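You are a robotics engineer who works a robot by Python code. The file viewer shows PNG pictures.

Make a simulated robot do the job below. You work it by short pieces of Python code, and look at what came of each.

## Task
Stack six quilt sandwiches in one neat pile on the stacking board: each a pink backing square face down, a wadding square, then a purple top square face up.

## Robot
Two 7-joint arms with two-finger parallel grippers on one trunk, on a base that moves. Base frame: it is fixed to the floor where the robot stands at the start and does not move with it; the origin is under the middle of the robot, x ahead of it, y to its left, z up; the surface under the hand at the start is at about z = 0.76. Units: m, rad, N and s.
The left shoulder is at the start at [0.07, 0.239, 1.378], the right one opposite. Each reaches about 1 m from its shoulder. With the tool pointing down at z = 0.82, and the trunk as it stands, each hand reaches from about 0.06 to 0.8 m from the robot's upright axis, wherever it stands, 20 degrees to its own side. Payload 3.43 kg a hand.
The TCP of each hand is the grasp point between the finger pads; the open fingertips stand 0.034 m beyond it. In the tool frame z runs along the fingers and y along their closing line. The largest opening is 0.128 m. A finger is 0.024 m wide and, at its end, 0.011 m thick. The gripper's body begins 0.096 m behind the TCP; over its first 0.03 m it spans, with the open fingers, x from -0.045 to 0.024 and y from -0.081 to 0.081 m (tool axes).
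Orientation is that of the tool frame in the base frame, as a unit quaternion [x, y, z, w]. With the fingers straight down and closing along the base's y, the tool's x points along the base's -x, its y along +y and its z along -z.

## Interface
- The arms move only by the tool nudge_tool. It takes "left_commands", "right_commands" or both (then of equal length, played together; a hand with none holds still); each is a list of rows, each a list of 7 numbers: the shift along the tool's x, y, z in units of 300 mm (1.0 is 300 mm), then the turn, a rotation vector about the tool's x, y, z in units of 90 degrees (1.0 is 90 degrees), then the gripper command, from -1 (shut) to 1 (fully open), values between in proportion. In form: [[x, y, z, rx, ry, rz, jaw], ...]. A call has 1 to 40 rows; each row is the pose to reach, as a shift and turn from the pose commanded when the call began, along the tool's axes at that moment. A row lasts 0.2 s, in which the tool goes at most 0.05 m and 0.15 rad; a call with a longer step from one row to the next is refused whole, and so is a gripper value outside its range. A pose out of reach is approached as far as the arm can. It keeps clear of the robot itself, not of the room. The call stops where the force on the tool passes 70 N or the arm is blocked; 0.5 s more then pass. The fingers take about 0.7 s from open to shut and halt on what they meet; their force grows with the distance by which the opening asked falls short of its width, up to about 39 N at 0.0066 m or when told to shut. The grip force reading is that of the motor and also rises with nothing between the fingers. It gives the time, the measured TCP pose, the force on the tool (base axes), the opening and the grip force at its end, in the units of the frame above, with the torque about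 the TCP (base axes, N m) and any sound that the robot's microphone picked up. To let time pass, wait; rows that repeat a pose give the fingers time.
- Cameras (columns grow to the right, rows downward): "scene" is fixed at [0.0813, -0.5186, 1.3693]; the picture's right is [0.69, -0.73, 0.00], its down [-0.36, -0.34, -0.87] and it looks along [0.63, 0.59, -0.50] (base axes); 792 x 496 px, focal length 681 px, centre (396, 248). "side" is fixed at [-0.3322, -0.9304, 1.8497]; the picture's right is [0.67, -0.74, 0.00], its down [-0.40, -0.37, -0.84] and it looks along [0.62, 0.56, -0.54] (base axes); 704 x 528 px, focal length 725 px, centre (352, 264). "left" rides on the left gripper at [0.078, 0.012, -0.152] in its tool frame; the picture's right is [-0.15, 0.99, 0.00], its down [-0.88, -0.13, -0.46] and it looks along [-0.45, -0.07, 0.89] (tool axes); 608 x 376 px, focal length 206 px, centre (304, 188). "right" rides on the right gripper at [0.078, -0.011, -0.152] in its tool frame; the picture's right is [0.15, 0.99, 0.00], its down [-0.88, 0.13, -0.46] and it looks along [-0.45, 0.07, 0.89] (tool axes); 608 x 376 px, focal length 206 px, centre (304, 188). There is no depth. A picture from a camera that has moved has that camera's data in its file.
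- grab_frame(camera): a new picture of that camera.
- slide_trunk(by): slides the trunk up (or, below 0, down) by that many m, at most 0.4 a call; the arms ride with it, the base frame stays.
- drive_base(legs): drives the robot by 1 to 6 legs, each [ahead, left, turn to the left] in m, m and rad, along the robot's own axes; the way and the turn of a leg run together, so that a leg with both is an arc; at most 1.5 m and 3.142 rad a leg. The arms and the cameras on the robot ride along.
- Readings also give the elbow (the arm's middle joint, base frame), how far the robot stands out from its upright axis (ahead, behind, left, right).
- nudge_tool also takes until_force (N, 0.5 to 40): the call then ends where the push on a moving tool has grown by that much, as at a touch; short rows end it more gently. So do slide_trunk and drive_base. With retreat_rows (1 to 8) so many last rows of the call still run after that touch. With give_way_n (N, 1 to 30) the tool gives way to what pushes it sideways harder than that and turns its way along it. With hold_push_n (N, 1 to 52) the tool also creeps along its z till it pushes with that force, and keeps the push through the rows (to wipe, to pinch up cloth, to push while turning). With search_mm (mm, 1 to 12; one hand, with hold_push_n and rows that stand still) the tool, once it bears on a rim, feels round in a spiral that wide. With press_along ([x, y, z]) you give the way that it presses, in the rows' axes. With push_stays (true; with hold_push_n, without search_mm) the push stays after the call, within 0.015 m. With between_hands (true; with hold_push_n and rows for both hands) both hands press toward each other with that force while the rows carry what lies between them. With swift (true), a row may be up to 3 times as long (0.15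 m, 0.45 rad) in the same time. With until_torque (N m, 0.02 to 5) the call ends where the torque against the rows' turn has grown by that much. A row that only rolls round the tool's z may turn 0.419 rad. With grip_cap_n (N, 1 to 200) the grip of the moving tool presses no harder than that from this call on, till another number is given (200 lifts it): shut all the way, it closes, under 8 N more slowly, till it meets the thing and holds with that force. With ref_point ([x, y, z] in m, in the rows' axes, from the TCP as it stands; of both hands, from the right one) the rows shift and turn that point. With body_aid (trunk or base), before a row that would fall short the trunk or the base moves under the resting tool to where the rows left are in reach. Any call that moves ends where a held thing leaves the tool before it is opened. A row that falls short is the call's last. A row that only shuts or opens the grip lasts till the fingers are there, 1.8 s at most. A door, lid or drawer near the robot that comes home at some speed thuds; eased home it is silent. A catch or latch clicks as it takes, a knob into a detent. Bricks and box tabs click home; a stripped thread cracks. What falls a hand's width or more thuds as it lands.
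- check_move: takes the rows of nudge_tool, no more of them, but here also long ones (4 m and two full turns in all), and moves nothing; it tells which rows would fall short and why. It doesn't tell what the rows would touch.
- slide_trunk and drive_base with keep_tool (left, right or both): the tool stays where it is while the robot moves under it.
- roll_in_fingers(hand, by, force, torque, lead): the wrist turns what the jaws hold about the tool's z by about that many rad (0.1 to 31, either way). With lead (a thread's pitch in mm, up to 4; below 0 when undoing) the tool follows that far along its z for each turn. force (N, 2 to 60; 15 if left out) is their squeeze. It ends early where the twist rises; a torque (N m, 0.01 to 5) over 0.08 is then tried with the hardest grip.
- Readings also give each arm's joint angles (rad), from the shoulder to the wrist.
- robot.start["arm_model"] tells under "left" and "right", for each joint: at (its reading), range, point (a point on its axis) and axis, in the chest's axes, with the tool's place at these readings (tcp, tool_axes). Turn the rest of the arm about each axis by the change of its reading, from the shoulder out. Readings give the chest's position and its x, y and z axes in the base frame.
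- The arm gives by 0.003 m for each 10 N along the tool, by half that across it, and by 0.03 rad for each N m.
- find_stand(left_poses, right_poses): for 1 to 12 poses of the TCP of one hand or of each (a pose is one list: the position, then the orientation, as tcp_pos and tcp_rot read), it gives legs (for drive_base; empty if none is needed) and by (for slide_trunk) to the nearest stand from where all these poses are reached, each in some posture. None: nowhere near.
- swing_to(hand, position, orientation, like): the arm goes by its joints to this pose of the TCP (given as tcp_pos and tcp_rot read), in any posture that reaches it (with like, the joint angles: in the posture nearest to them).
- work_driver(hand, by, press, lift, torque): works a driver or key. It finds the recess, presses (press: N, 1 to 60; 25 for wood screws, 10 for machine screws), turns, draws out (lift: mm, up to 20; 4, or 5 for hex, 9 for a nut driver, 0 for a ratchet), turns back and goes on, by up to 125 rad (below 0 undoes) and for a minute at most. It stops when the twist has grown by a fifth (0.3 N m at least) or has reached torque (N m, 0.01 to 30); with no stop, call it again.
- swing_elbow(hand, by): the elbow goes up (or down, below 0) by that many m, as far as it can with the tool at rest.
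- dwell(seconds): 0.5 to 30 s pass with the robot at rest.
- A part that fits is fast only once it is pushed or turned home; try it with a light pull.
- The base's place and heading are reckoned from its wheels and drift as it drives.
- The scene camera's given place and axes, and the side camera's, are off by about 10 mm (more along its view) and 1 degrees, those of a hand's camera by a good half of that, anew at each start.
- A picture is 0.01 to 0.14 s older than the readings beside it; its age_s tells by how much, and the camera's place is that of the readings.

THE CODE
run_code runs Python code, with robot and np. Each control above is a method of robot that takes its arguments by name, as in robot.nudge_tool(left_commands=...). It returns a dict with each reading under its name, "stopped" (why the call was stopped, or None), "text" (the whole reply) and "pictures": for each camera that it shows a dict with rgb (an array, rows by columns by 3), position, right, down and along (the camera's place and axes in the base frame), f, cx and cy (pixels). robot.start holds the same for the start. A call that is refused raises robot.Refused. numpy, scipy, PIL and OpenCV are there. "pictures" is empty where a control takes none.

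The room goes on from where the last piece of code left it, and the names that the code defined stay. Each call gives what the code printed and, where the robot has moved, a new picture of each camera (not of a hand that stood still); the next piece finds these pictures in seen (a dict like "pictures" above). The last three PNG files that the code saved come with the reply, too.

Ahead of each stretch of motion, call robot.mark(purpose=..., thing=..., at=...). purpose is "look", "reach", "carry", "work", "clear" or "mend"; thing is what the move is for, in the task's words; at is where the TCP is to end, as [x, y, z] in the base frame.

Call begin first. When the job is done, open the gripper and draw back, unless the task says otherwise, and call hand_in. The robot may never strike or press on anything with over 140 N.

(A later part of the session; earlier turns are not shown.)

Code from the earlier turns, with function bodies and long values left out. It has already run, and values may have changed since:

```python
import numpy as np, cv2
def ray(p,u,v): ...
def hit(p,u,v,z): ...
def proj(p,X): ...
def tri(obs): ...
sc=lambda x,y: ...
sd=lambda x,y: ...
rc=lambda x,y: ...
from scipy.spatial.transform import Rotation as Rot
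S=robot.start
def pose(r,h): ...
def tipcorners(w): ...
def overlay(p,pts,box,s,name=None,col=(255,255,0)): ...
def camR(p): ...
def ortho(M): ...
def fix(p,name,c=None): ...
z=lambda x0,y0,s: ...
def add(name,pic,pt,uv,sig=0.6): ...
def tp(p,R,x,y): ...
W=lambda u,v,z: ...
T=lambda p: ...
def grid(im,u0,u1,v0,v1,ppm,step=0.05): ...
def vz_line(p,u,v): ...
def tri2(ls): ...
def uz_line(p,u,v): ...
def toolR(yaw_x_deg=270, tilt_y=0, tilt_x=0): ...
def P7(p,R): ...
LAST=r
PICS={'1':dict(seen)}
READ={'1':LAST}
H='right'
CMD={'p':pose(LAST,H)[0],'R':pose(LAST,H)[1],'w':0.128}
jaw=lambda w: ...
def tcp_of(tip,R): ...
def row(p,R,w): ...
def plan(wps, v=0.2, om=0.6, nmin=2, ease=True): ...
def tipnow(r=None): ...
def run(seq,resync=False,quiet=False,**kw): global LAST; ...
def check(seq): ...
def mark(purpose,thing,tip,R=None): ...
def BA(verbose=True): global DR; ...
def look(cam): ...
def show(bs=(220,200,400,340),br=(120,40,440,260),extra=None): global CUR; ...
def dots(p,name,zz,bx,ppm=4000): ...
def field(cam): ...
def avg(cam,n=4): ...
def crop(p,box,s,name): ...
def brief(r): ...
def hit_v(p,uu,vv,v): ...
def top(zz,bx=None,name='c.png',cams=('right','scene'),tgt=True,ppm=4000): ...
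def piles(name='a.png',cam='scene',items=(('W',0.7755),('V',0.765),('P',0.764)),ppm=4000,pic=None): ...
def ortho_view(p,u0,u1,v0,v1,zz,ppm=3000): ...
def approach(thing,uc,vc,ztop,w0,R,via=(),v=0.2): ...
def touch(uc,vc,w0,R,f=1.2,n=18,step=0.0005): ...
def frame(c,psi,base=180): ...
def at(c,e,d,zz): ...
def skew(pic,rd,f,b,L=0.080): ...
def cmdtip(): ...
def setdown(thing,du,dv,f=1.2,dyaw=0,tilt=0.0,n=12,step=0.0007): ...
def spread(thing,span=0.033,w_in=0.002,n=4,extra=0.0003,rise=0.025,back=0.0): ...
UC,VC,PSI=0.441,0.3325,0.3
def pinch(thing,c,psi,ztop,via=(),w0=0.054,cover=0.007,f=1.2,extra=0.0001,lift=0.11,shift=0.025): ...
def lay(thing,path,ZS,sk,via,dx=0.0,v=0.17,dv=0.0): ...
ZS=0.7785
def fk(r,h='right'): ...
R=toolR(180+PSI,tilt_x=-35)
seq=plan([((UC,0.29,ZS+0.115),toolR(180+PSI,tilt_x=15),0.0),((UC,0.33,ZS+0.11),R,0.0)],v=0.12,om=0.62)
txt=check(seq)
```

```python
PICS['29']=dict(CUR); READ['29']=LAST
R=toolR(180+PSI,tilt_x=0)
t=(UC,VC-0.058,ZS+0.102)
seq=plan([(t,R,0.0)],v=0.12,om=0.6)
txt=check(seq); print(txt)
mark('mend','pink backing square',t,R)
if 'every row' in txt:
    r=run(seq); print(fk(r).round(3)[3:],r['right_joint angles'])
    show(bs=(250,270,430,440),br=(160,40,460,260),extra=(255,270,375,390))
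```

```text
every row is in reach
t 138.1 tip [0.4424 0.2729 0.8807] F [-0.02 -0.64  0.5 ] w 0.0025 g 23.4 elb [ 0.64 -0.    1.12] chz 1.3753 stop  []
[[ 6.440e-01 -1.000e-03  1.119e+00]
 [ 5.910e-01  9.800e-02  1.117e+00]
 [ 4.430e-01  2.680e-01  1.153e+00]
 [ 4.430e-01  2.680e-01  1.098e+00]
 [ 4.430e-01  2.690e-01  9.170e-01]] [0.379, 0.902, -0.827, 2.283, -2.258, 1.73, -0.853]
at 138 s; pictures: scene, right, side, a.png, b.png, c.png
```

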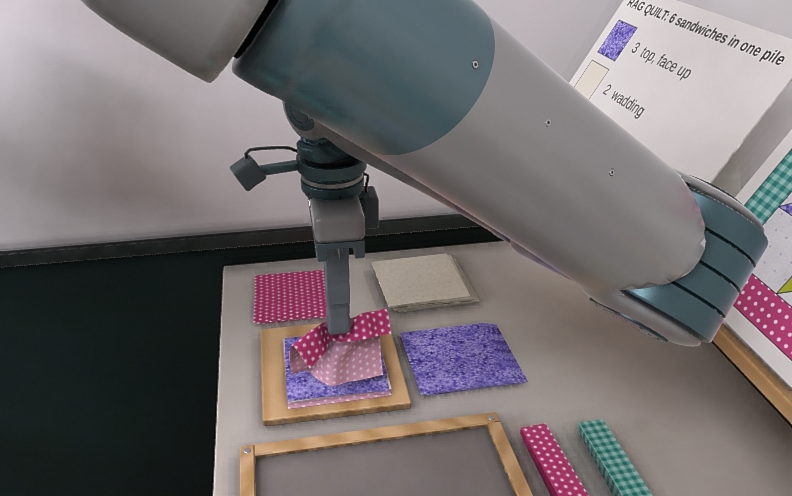

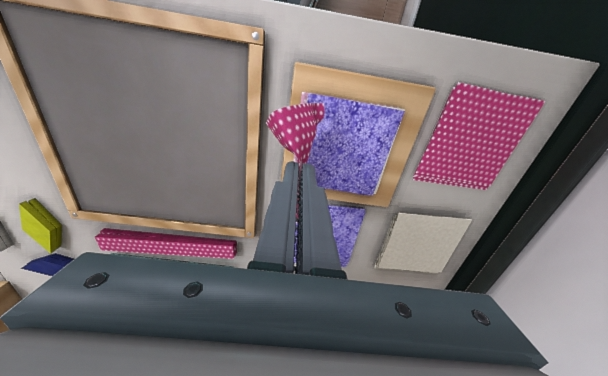

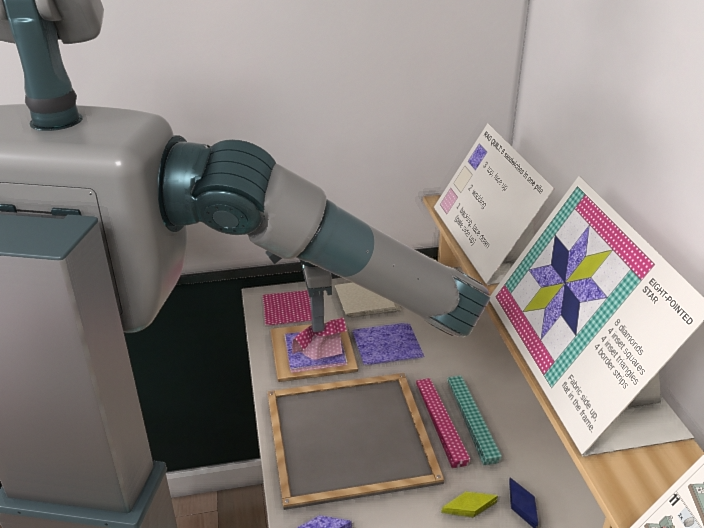

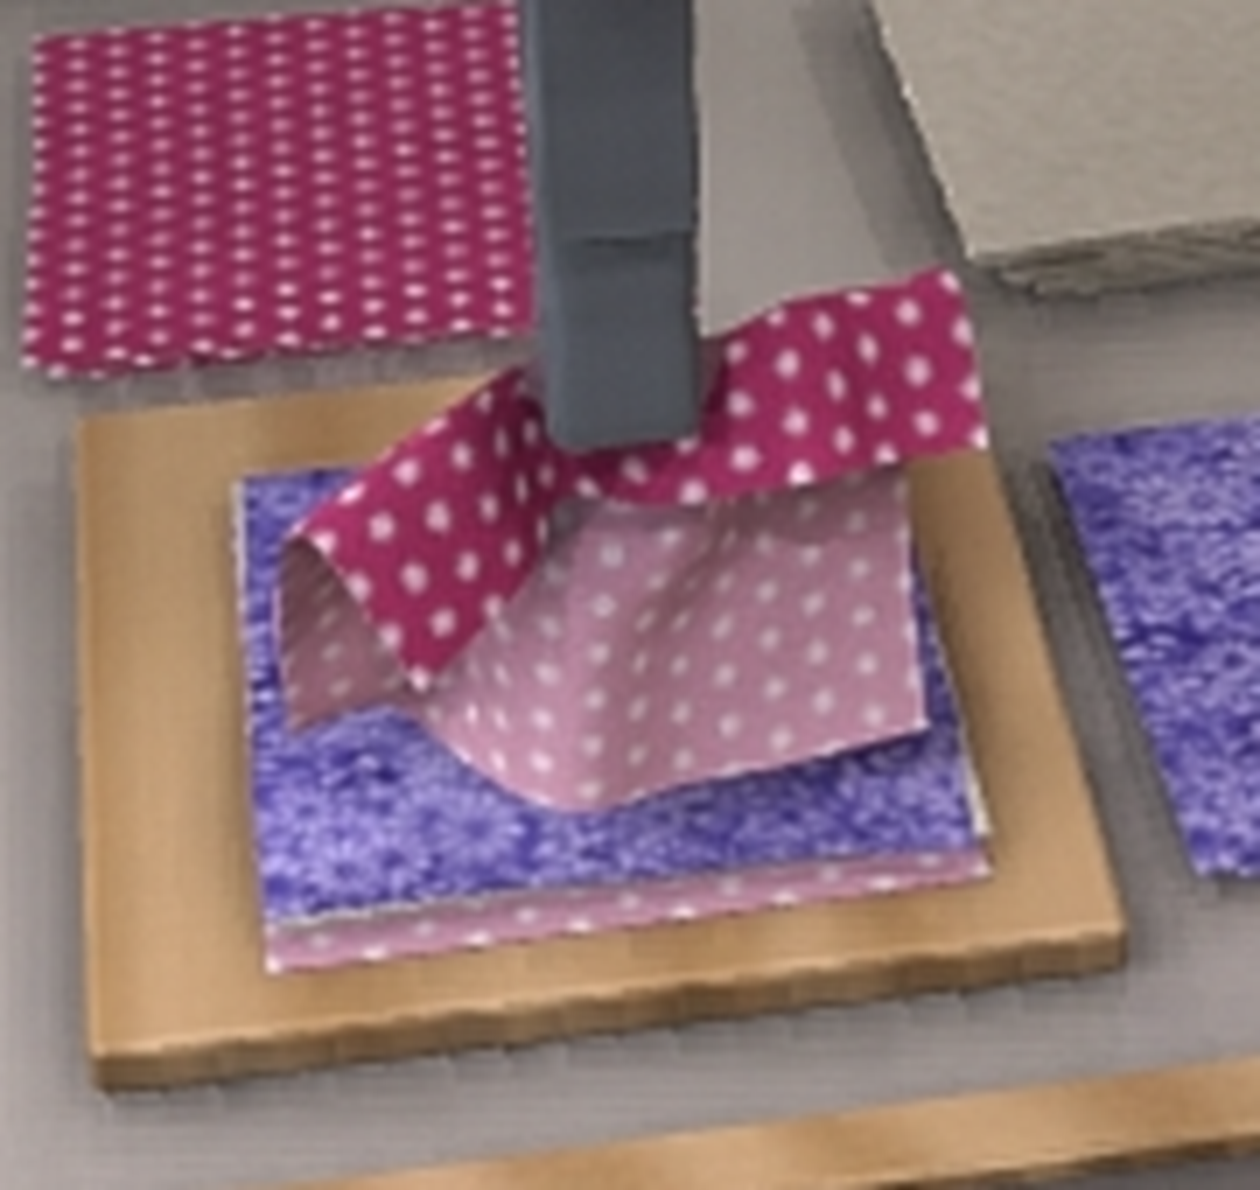

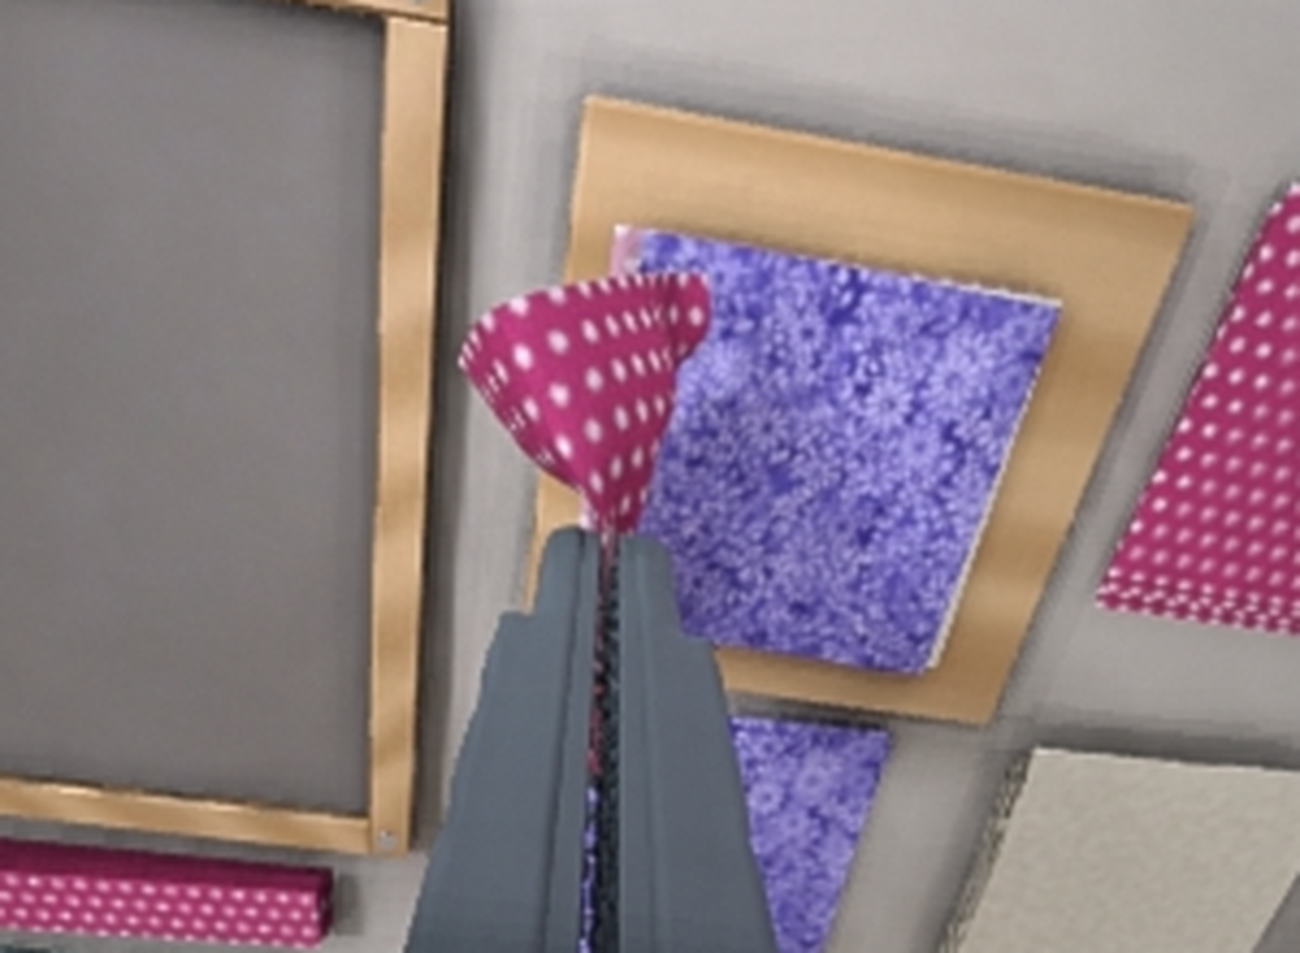

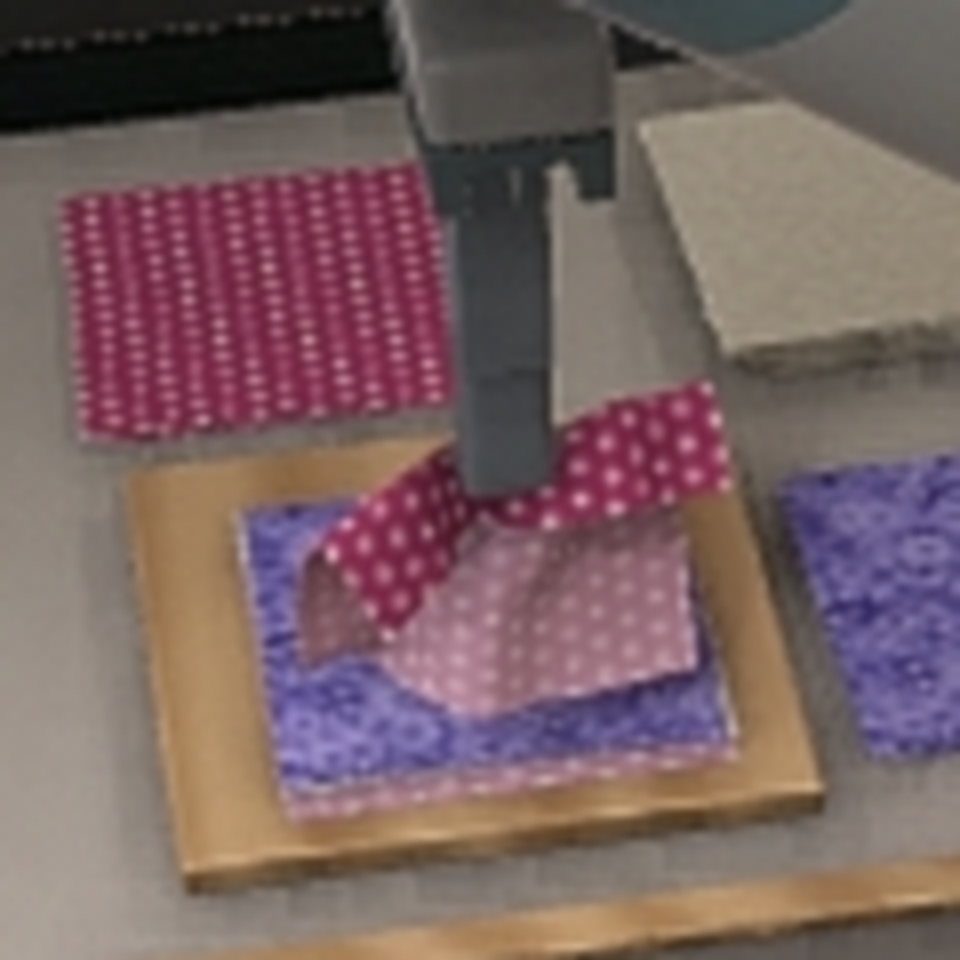

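```python
PICS['30']=dict(CUR); READ['30']=LAST
mark('mend','pink backing square',cmdtip(),CMD['R'])
r=robot.swing_elbow(hand='right',by=0.14); LAST=r; brief(r); print(r['right_joint angles'])
PATH_P2=[(-0.108,0.097,-14),(-0.108,0.072,-17),(-0.094,0.052,-17),(-0.076,0.035,-15),(-0.056,0.023,-12),(-0.036,0.016,-6),(-0.016,0.013,1),(0.002,0.011,8),(0.0165,0.010,14)]
r=lay('pink backing square',PATH_P2,ZS,0.0,via=[],dx=-0.001,v=0.12)
print(r['right_joint angles'])
show(bs=(240,280,430,440),br=(160,40,460,260)); top(0.7785)
```

```text
t 140.7 tip [0.4426 0.2728 0.8806] F [0.44 0.08 0.7 ] w 0.0025 g 23.7 elb [0.7  0.08 1.26] chz 1.3747 stop  []
[1.105, 1.026, -1.763, 2.283, -2.162, 1.306, -0.543]
t 143.5 tip [0.4378 0.3488 0.7891] F [ 0.06 -0.08  0.3 ] w 0.0025 g 23.5 elb [0.64 0.19 1.22] chz 1.3752 stop  []
aim [0.4399 0.349  0.7885]
[1.115, 0.705, -1.824, 1.73, -1.859, 1.283, -0.799]
at 144 s; pictures: scene, right, side, a.png, b.png, c.png
```

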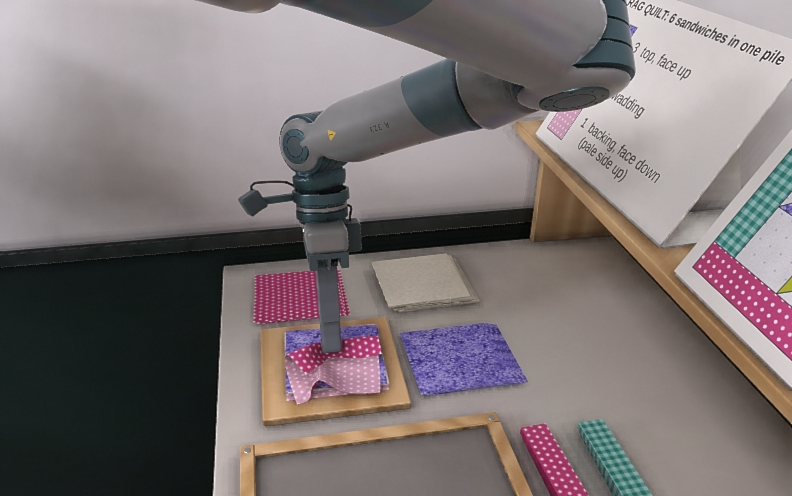

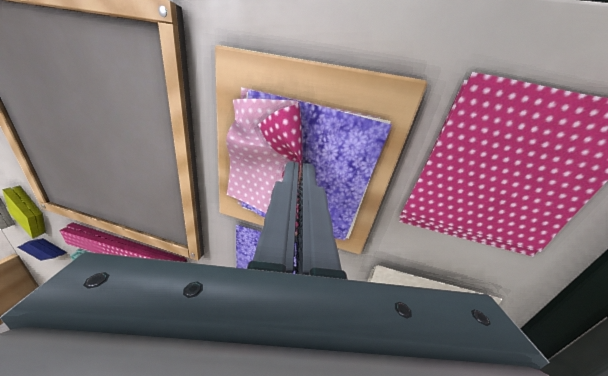

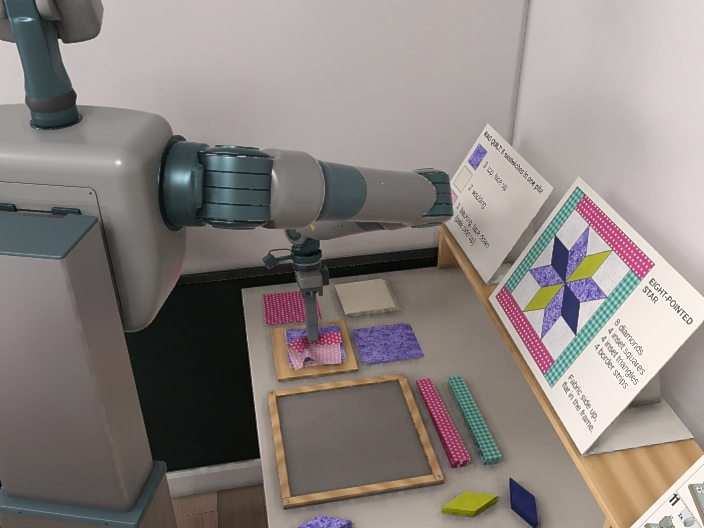

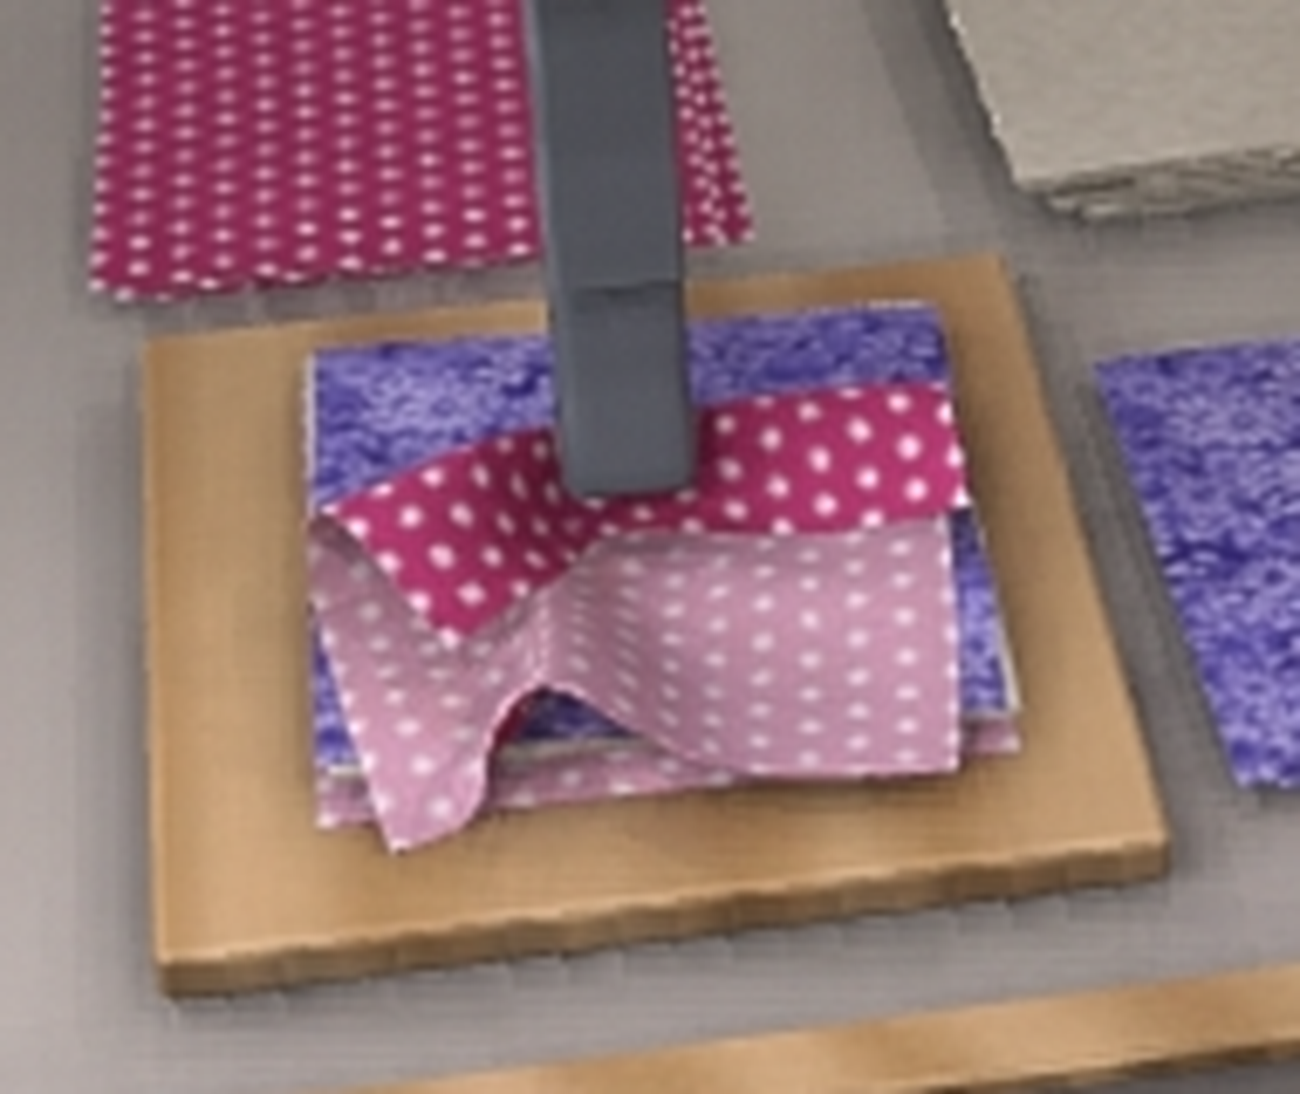

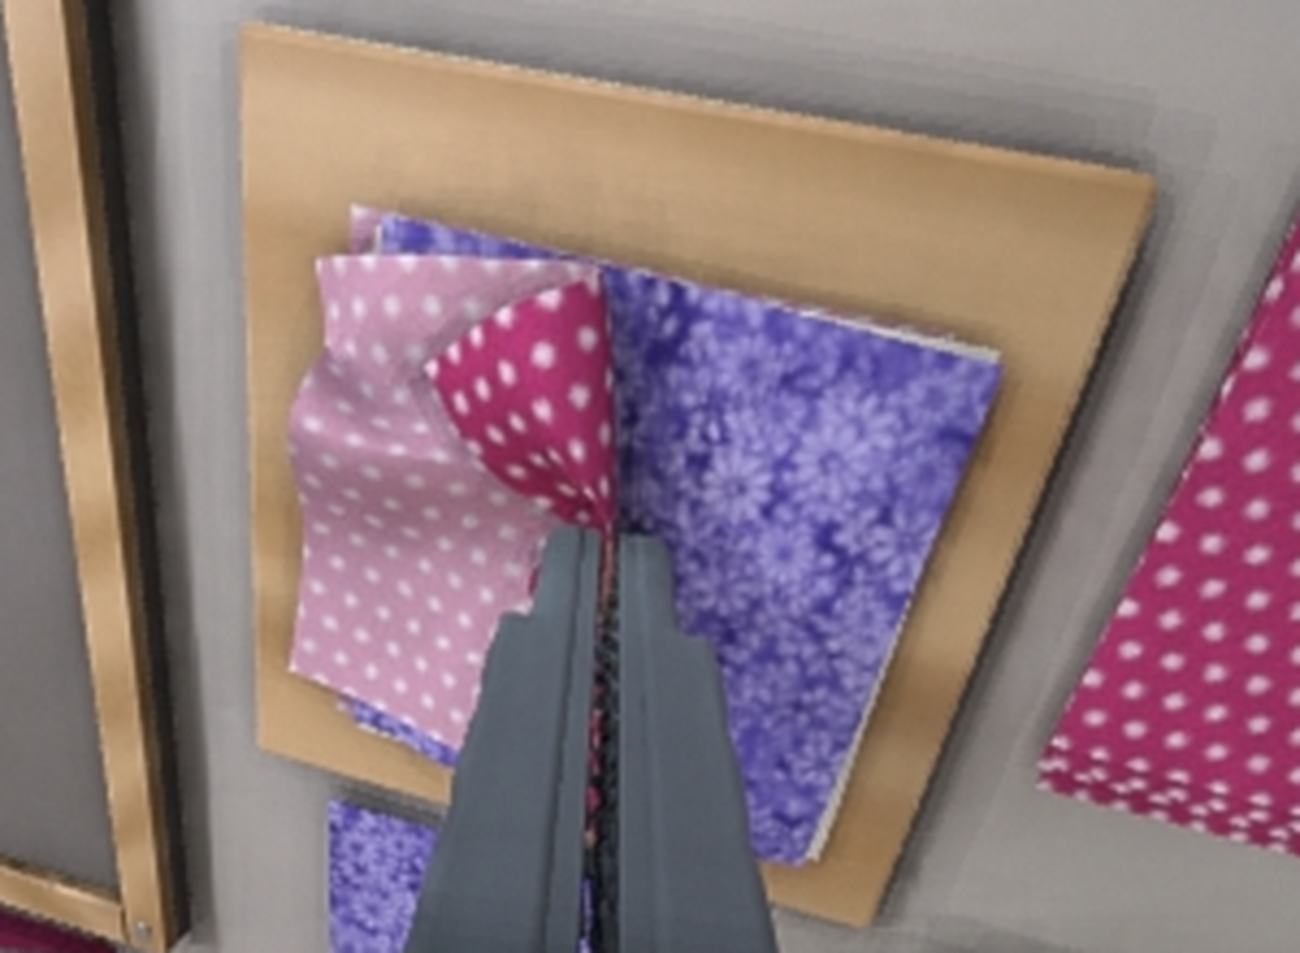

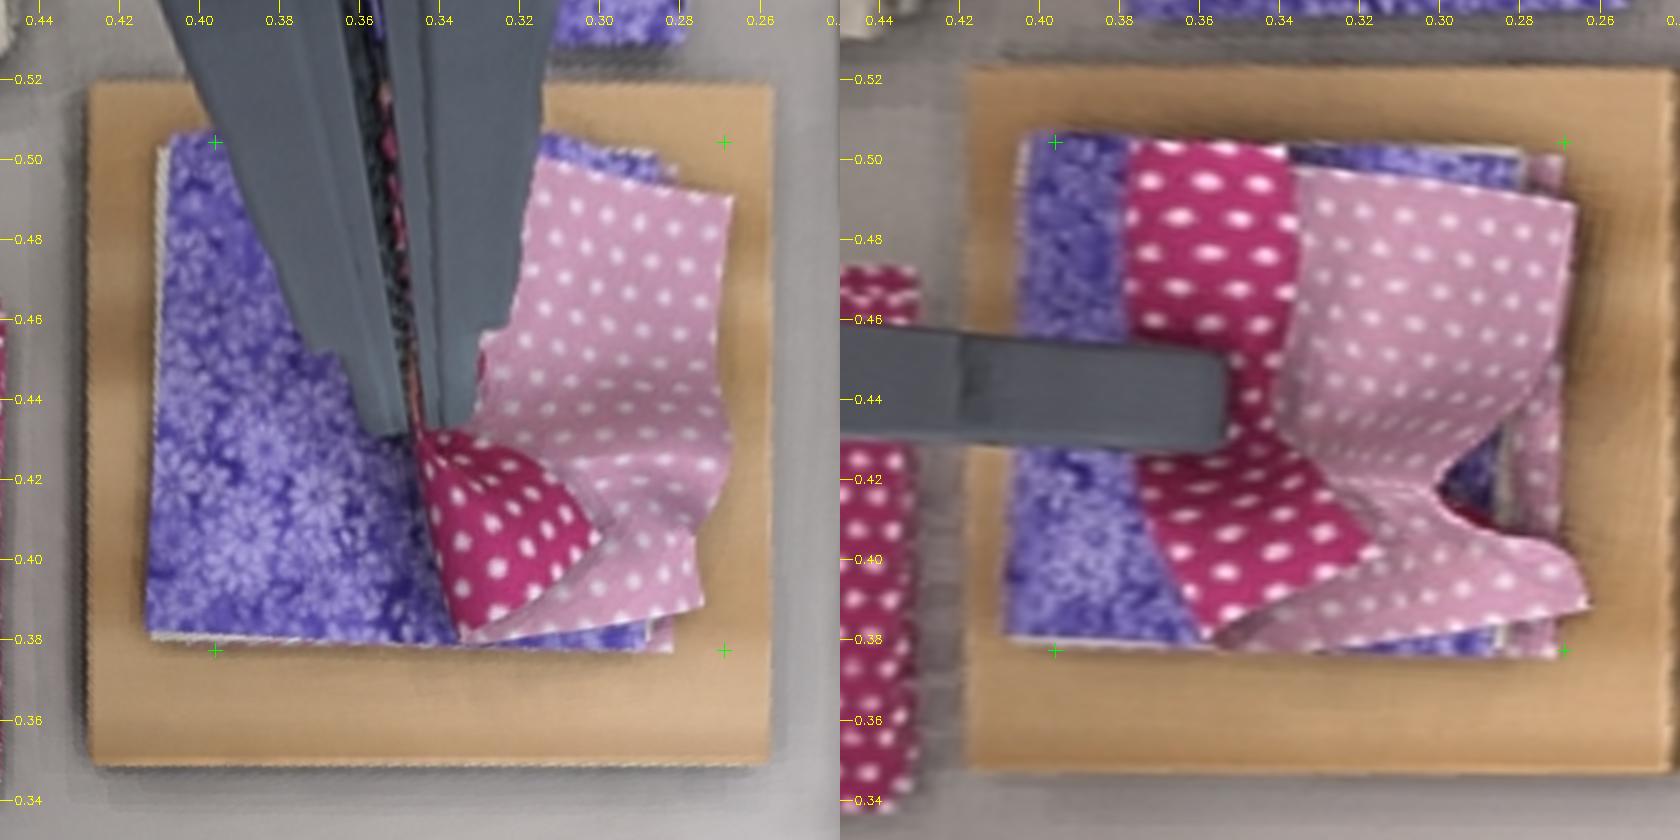

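```python
PICS['31']=dict(CUR); READ['31']=LAST
FC=(0.455,0.085); ZF=0.764
R=toolR(180); e=np.array([0,1.])
path=[(-0.066,0.100,-8),(-0.066,0.076,-10),(-0.054,0.056,-8),(-0.036,0.038,-4),(-0.016,0.023,2),(0.002,0.014,9),(0.0165,0.011,15)]
P_=[(at(FC,e,d,ZF+h),toolR(180,tilt_x=tl),0.0) for d,h,tl in path]
CMD['p'],CMD['R']=pose(LAST,H)
seq=plan([((0.439,0.335,ZS+0.042),toolR(180,tilt_x=8),0.0),((0.440,0.30,ZS+0.095),R,0.0),((0.448,0.16,ZS+0.108),toolR(180,tilt_x=-4),0.0)]+P_[:2],v=0.16)+[(tcp_of(t,Q),Q,w) for t,Q,w in P_[2:]]
txt=check(seq); print(len(seq),txt)
if 'every row' in txt:
    mark('mend','pink backing square',P_[-1][0],P_[-1][1]); r=run(seq); print(r['right_joint angles'])
    show(bs=(240,300,540,496),br=(160,40,460,260)); BF=(0.35,0.56,-0.02,0.19); top(0.764,bx=BF,cams=('right','side'),tgt=False)
```

```text
20 right hand would fall short: row 9, 10, 11, 12, 13, 14, 15, 16 (row 9: joint 4 at its end (1 is at the shoulder); short by 0.021 m and 0.017 rad; another posture of the arm reaches the last pose; with body_aid the robot looks for a place from which the rows are in reach)
at 144 s; pictures: scene, side
```

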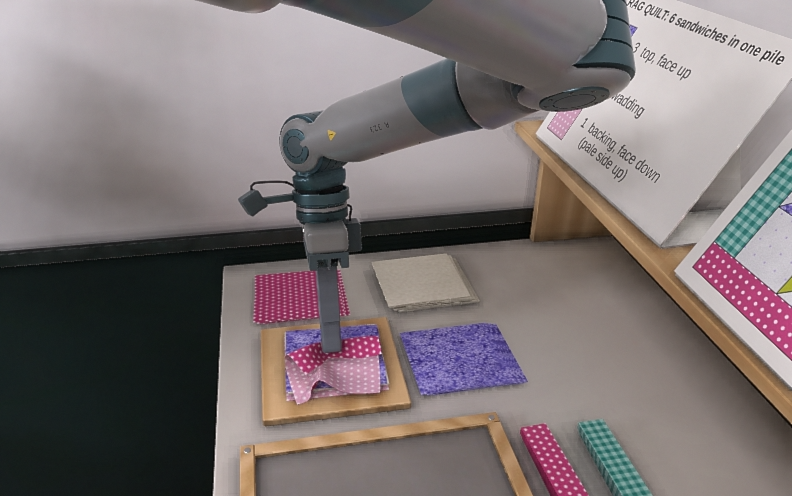

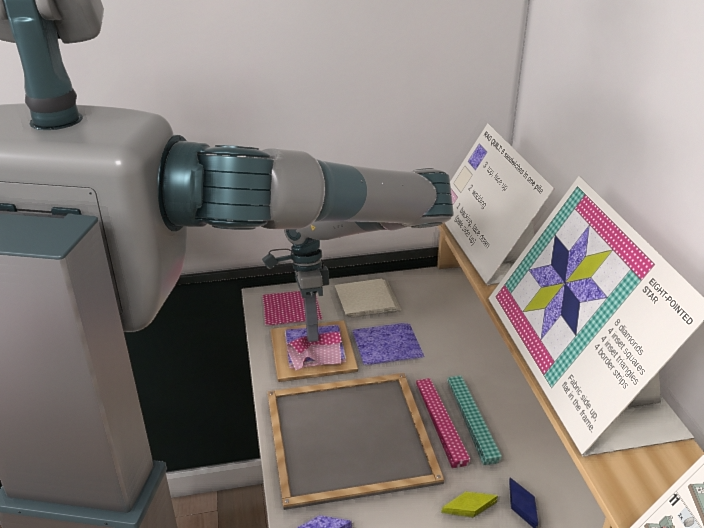

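```python
def release_flip(thing,ZS,tilt,hb=0.0055,w=0.095):
    t0=cmdtip(); Q=CMD['R']; yv=T(Q[:,1]); Q0=Q@Rot.from_euler('x',-tilt,degrees=True).as_matrix(); e=T(Q0[:,1])[:2]
    seq=[(tcp_of(t0-yv*d/2,Q),Q,ww) for d,ww in ((0.006,0.006),(0.020,0.016),(0.036,0.032),(0.048,0.046))]
    t1=t0-yv*0.024; t2=np.array(at(t0,e,0.003,ZS+hb))
    for k in (0.2,0.5,0.8,1.0):
        Qk=Q@Rot.from_euler('x',-tilt*k,degrees=True).as_matrix(); seq.append((tcp_of(t1+(t2-t1)*k,Qk),Qk,0.048+(w-0.048)*k))
    mark('clear',thing,t2,Q0); return run(seq)
r=release_flip('pink backing square',ZS,14,hb=0.018)
show(bs=(240,280,430,440),br=(160,40,460,260)); top(0.7785)
```

```text
t 145.6 tip [0.4385 0.3527 0.795 ] F [-0.12  0.16  0.1 ] w 0.0948 g 0.0 elb [0.67 0.15 1.22] chz 1.3751 stop  []
at 146 s; pictures: scene, right, side, a.png, b.png, c.png
```

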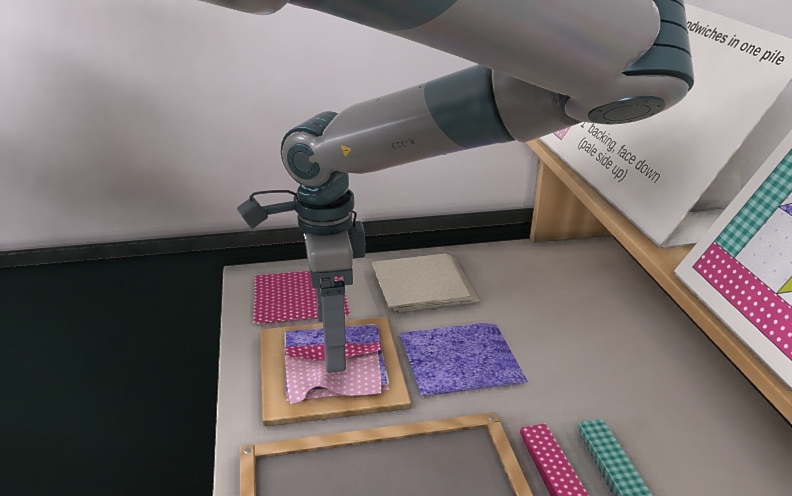

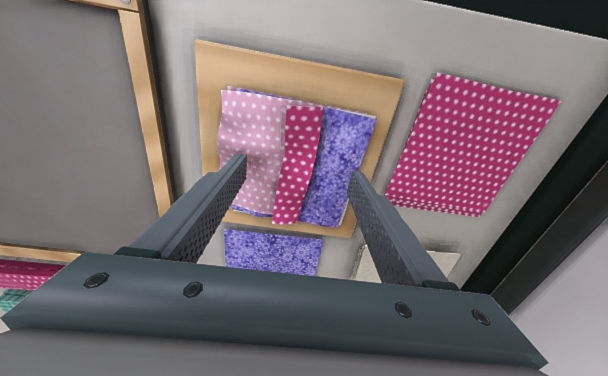

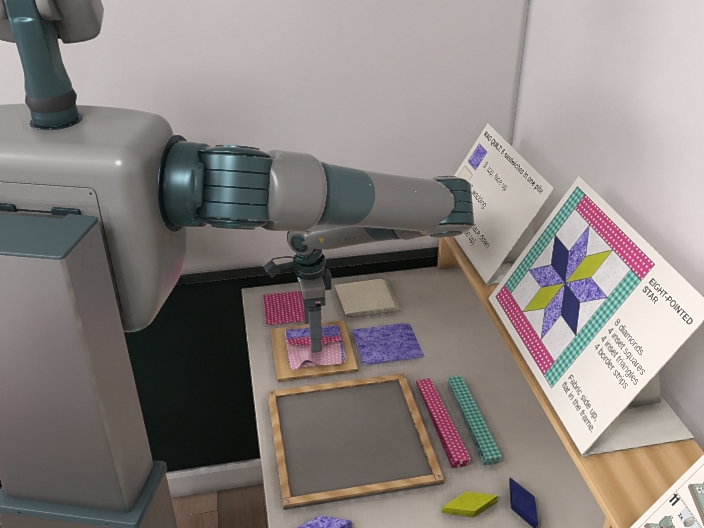

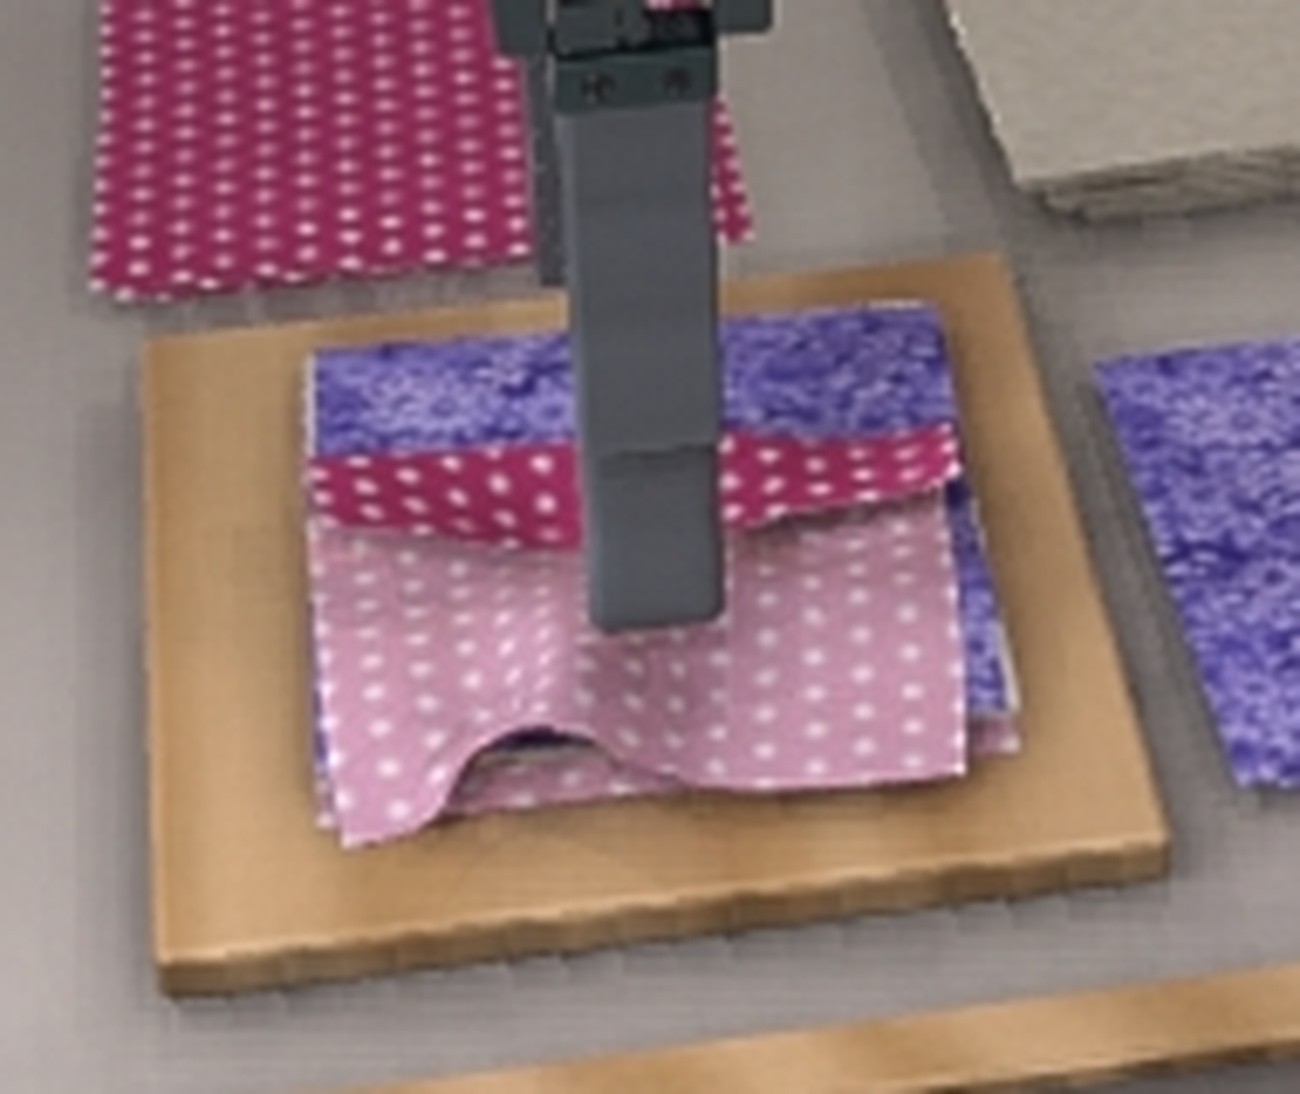

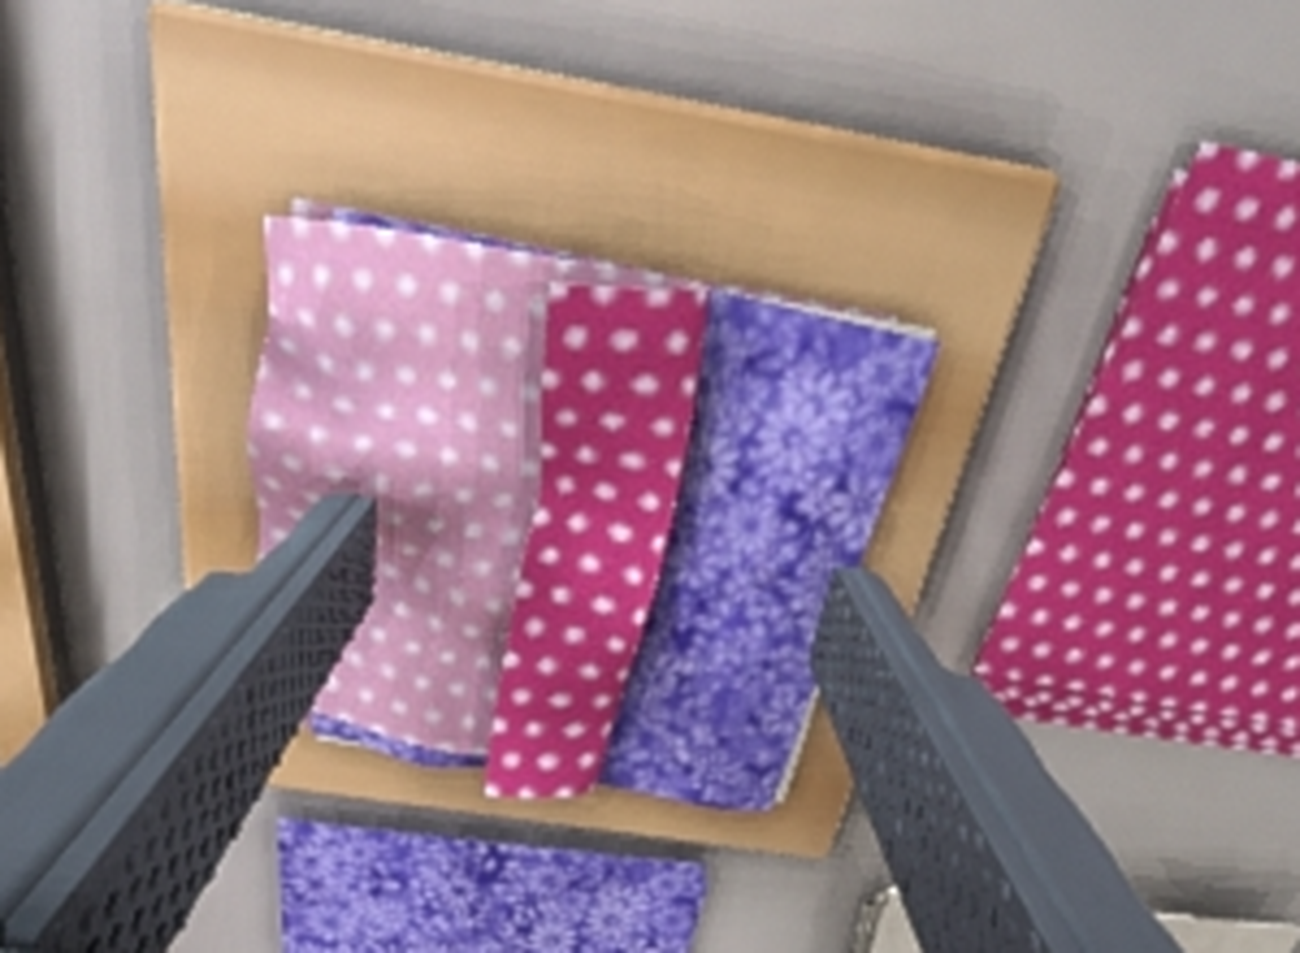

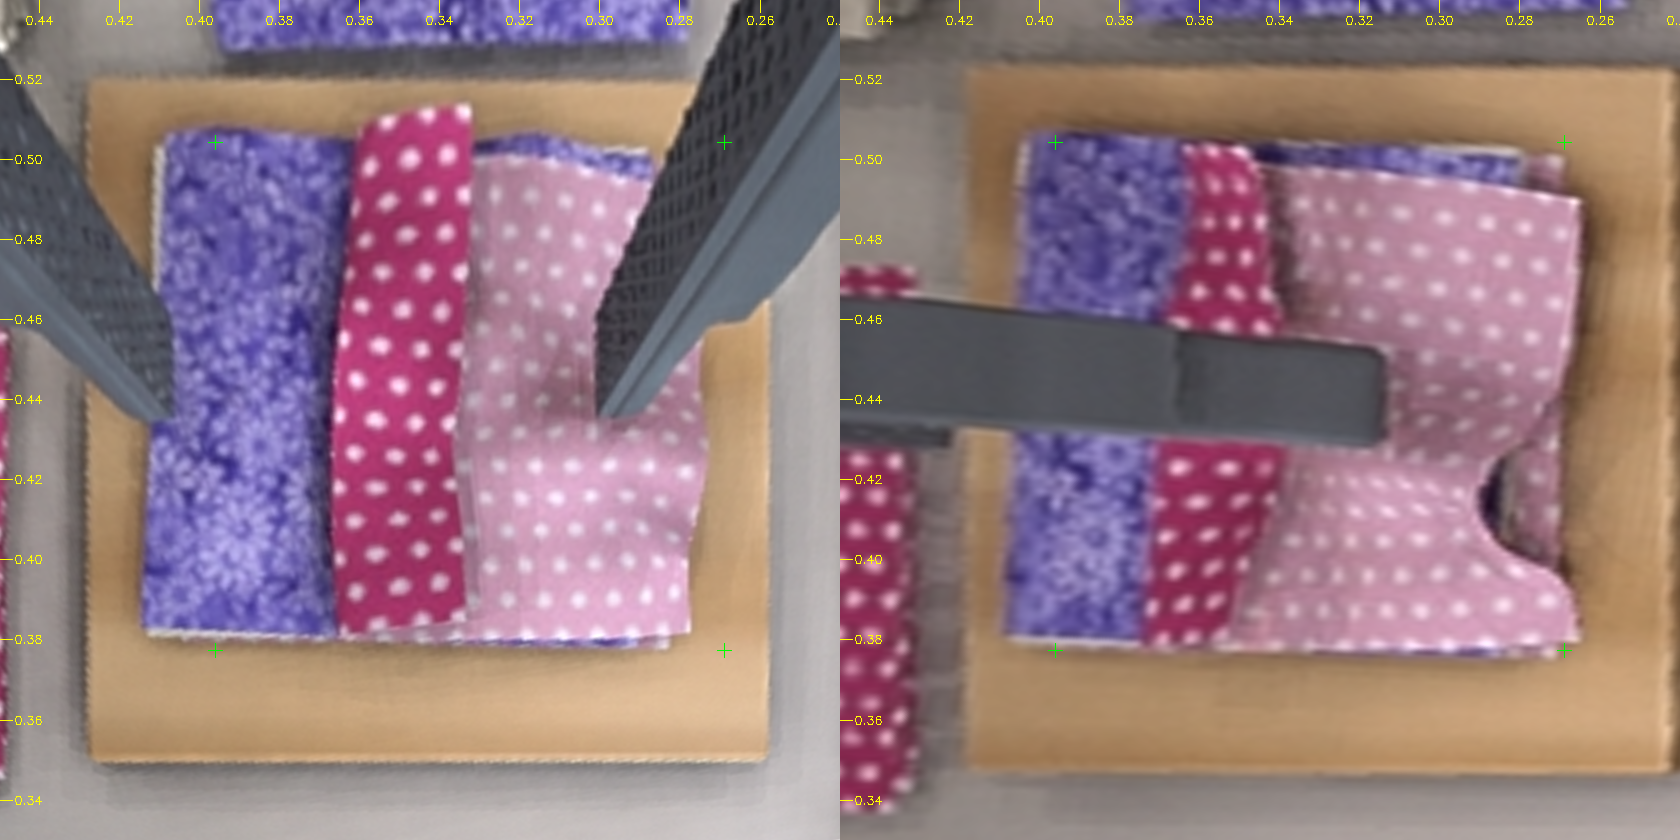

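```python
PICS['32']=dict(CUR); READ['32']=LAST
def stroke(thing,u,vedge,zlow,w=0.095,yaw=0.0,first=None):
    CMD['p'],CMD['R']=pose(LAST,H); R=toolR(180+yaw)
    pts=[(-0.017,0.0008),(-0.005,0),(0.002,0.0005),(0.007,0.007),(0.014,0.014),(0.025,0.018),(0.040,0.019),(0.055,0.021)]
    seq=[(tcp_of(p,R),R,w) for p in (first or [])]+[(tcp_of((u,vedge+d+w/2,zlow+h),R),R,w) for d,h in pts]
    mark('work',thing,(u,vedge+0.055+w/2,zlow+0.021),R); return run(seq)
r=stroke('pink backing square',0.474,0.334,0.785,first=[(0.455,0.353,0.795),(0.472,0.356,0.790)])
show(bs=(240,280,430,440),br=(80,40,380,260)); top(0.780)
```

```text
t 148.2 tip [0.4741 0.4379 0.8078] F [-0.28 -0.96  0.2 ] w 0.0948 g 0.1 elb [0.65 0.19 1.23] chz 1.373 stop  []
at 148 s; pictures: scene, right, side, a.png, b.png, c.png
```

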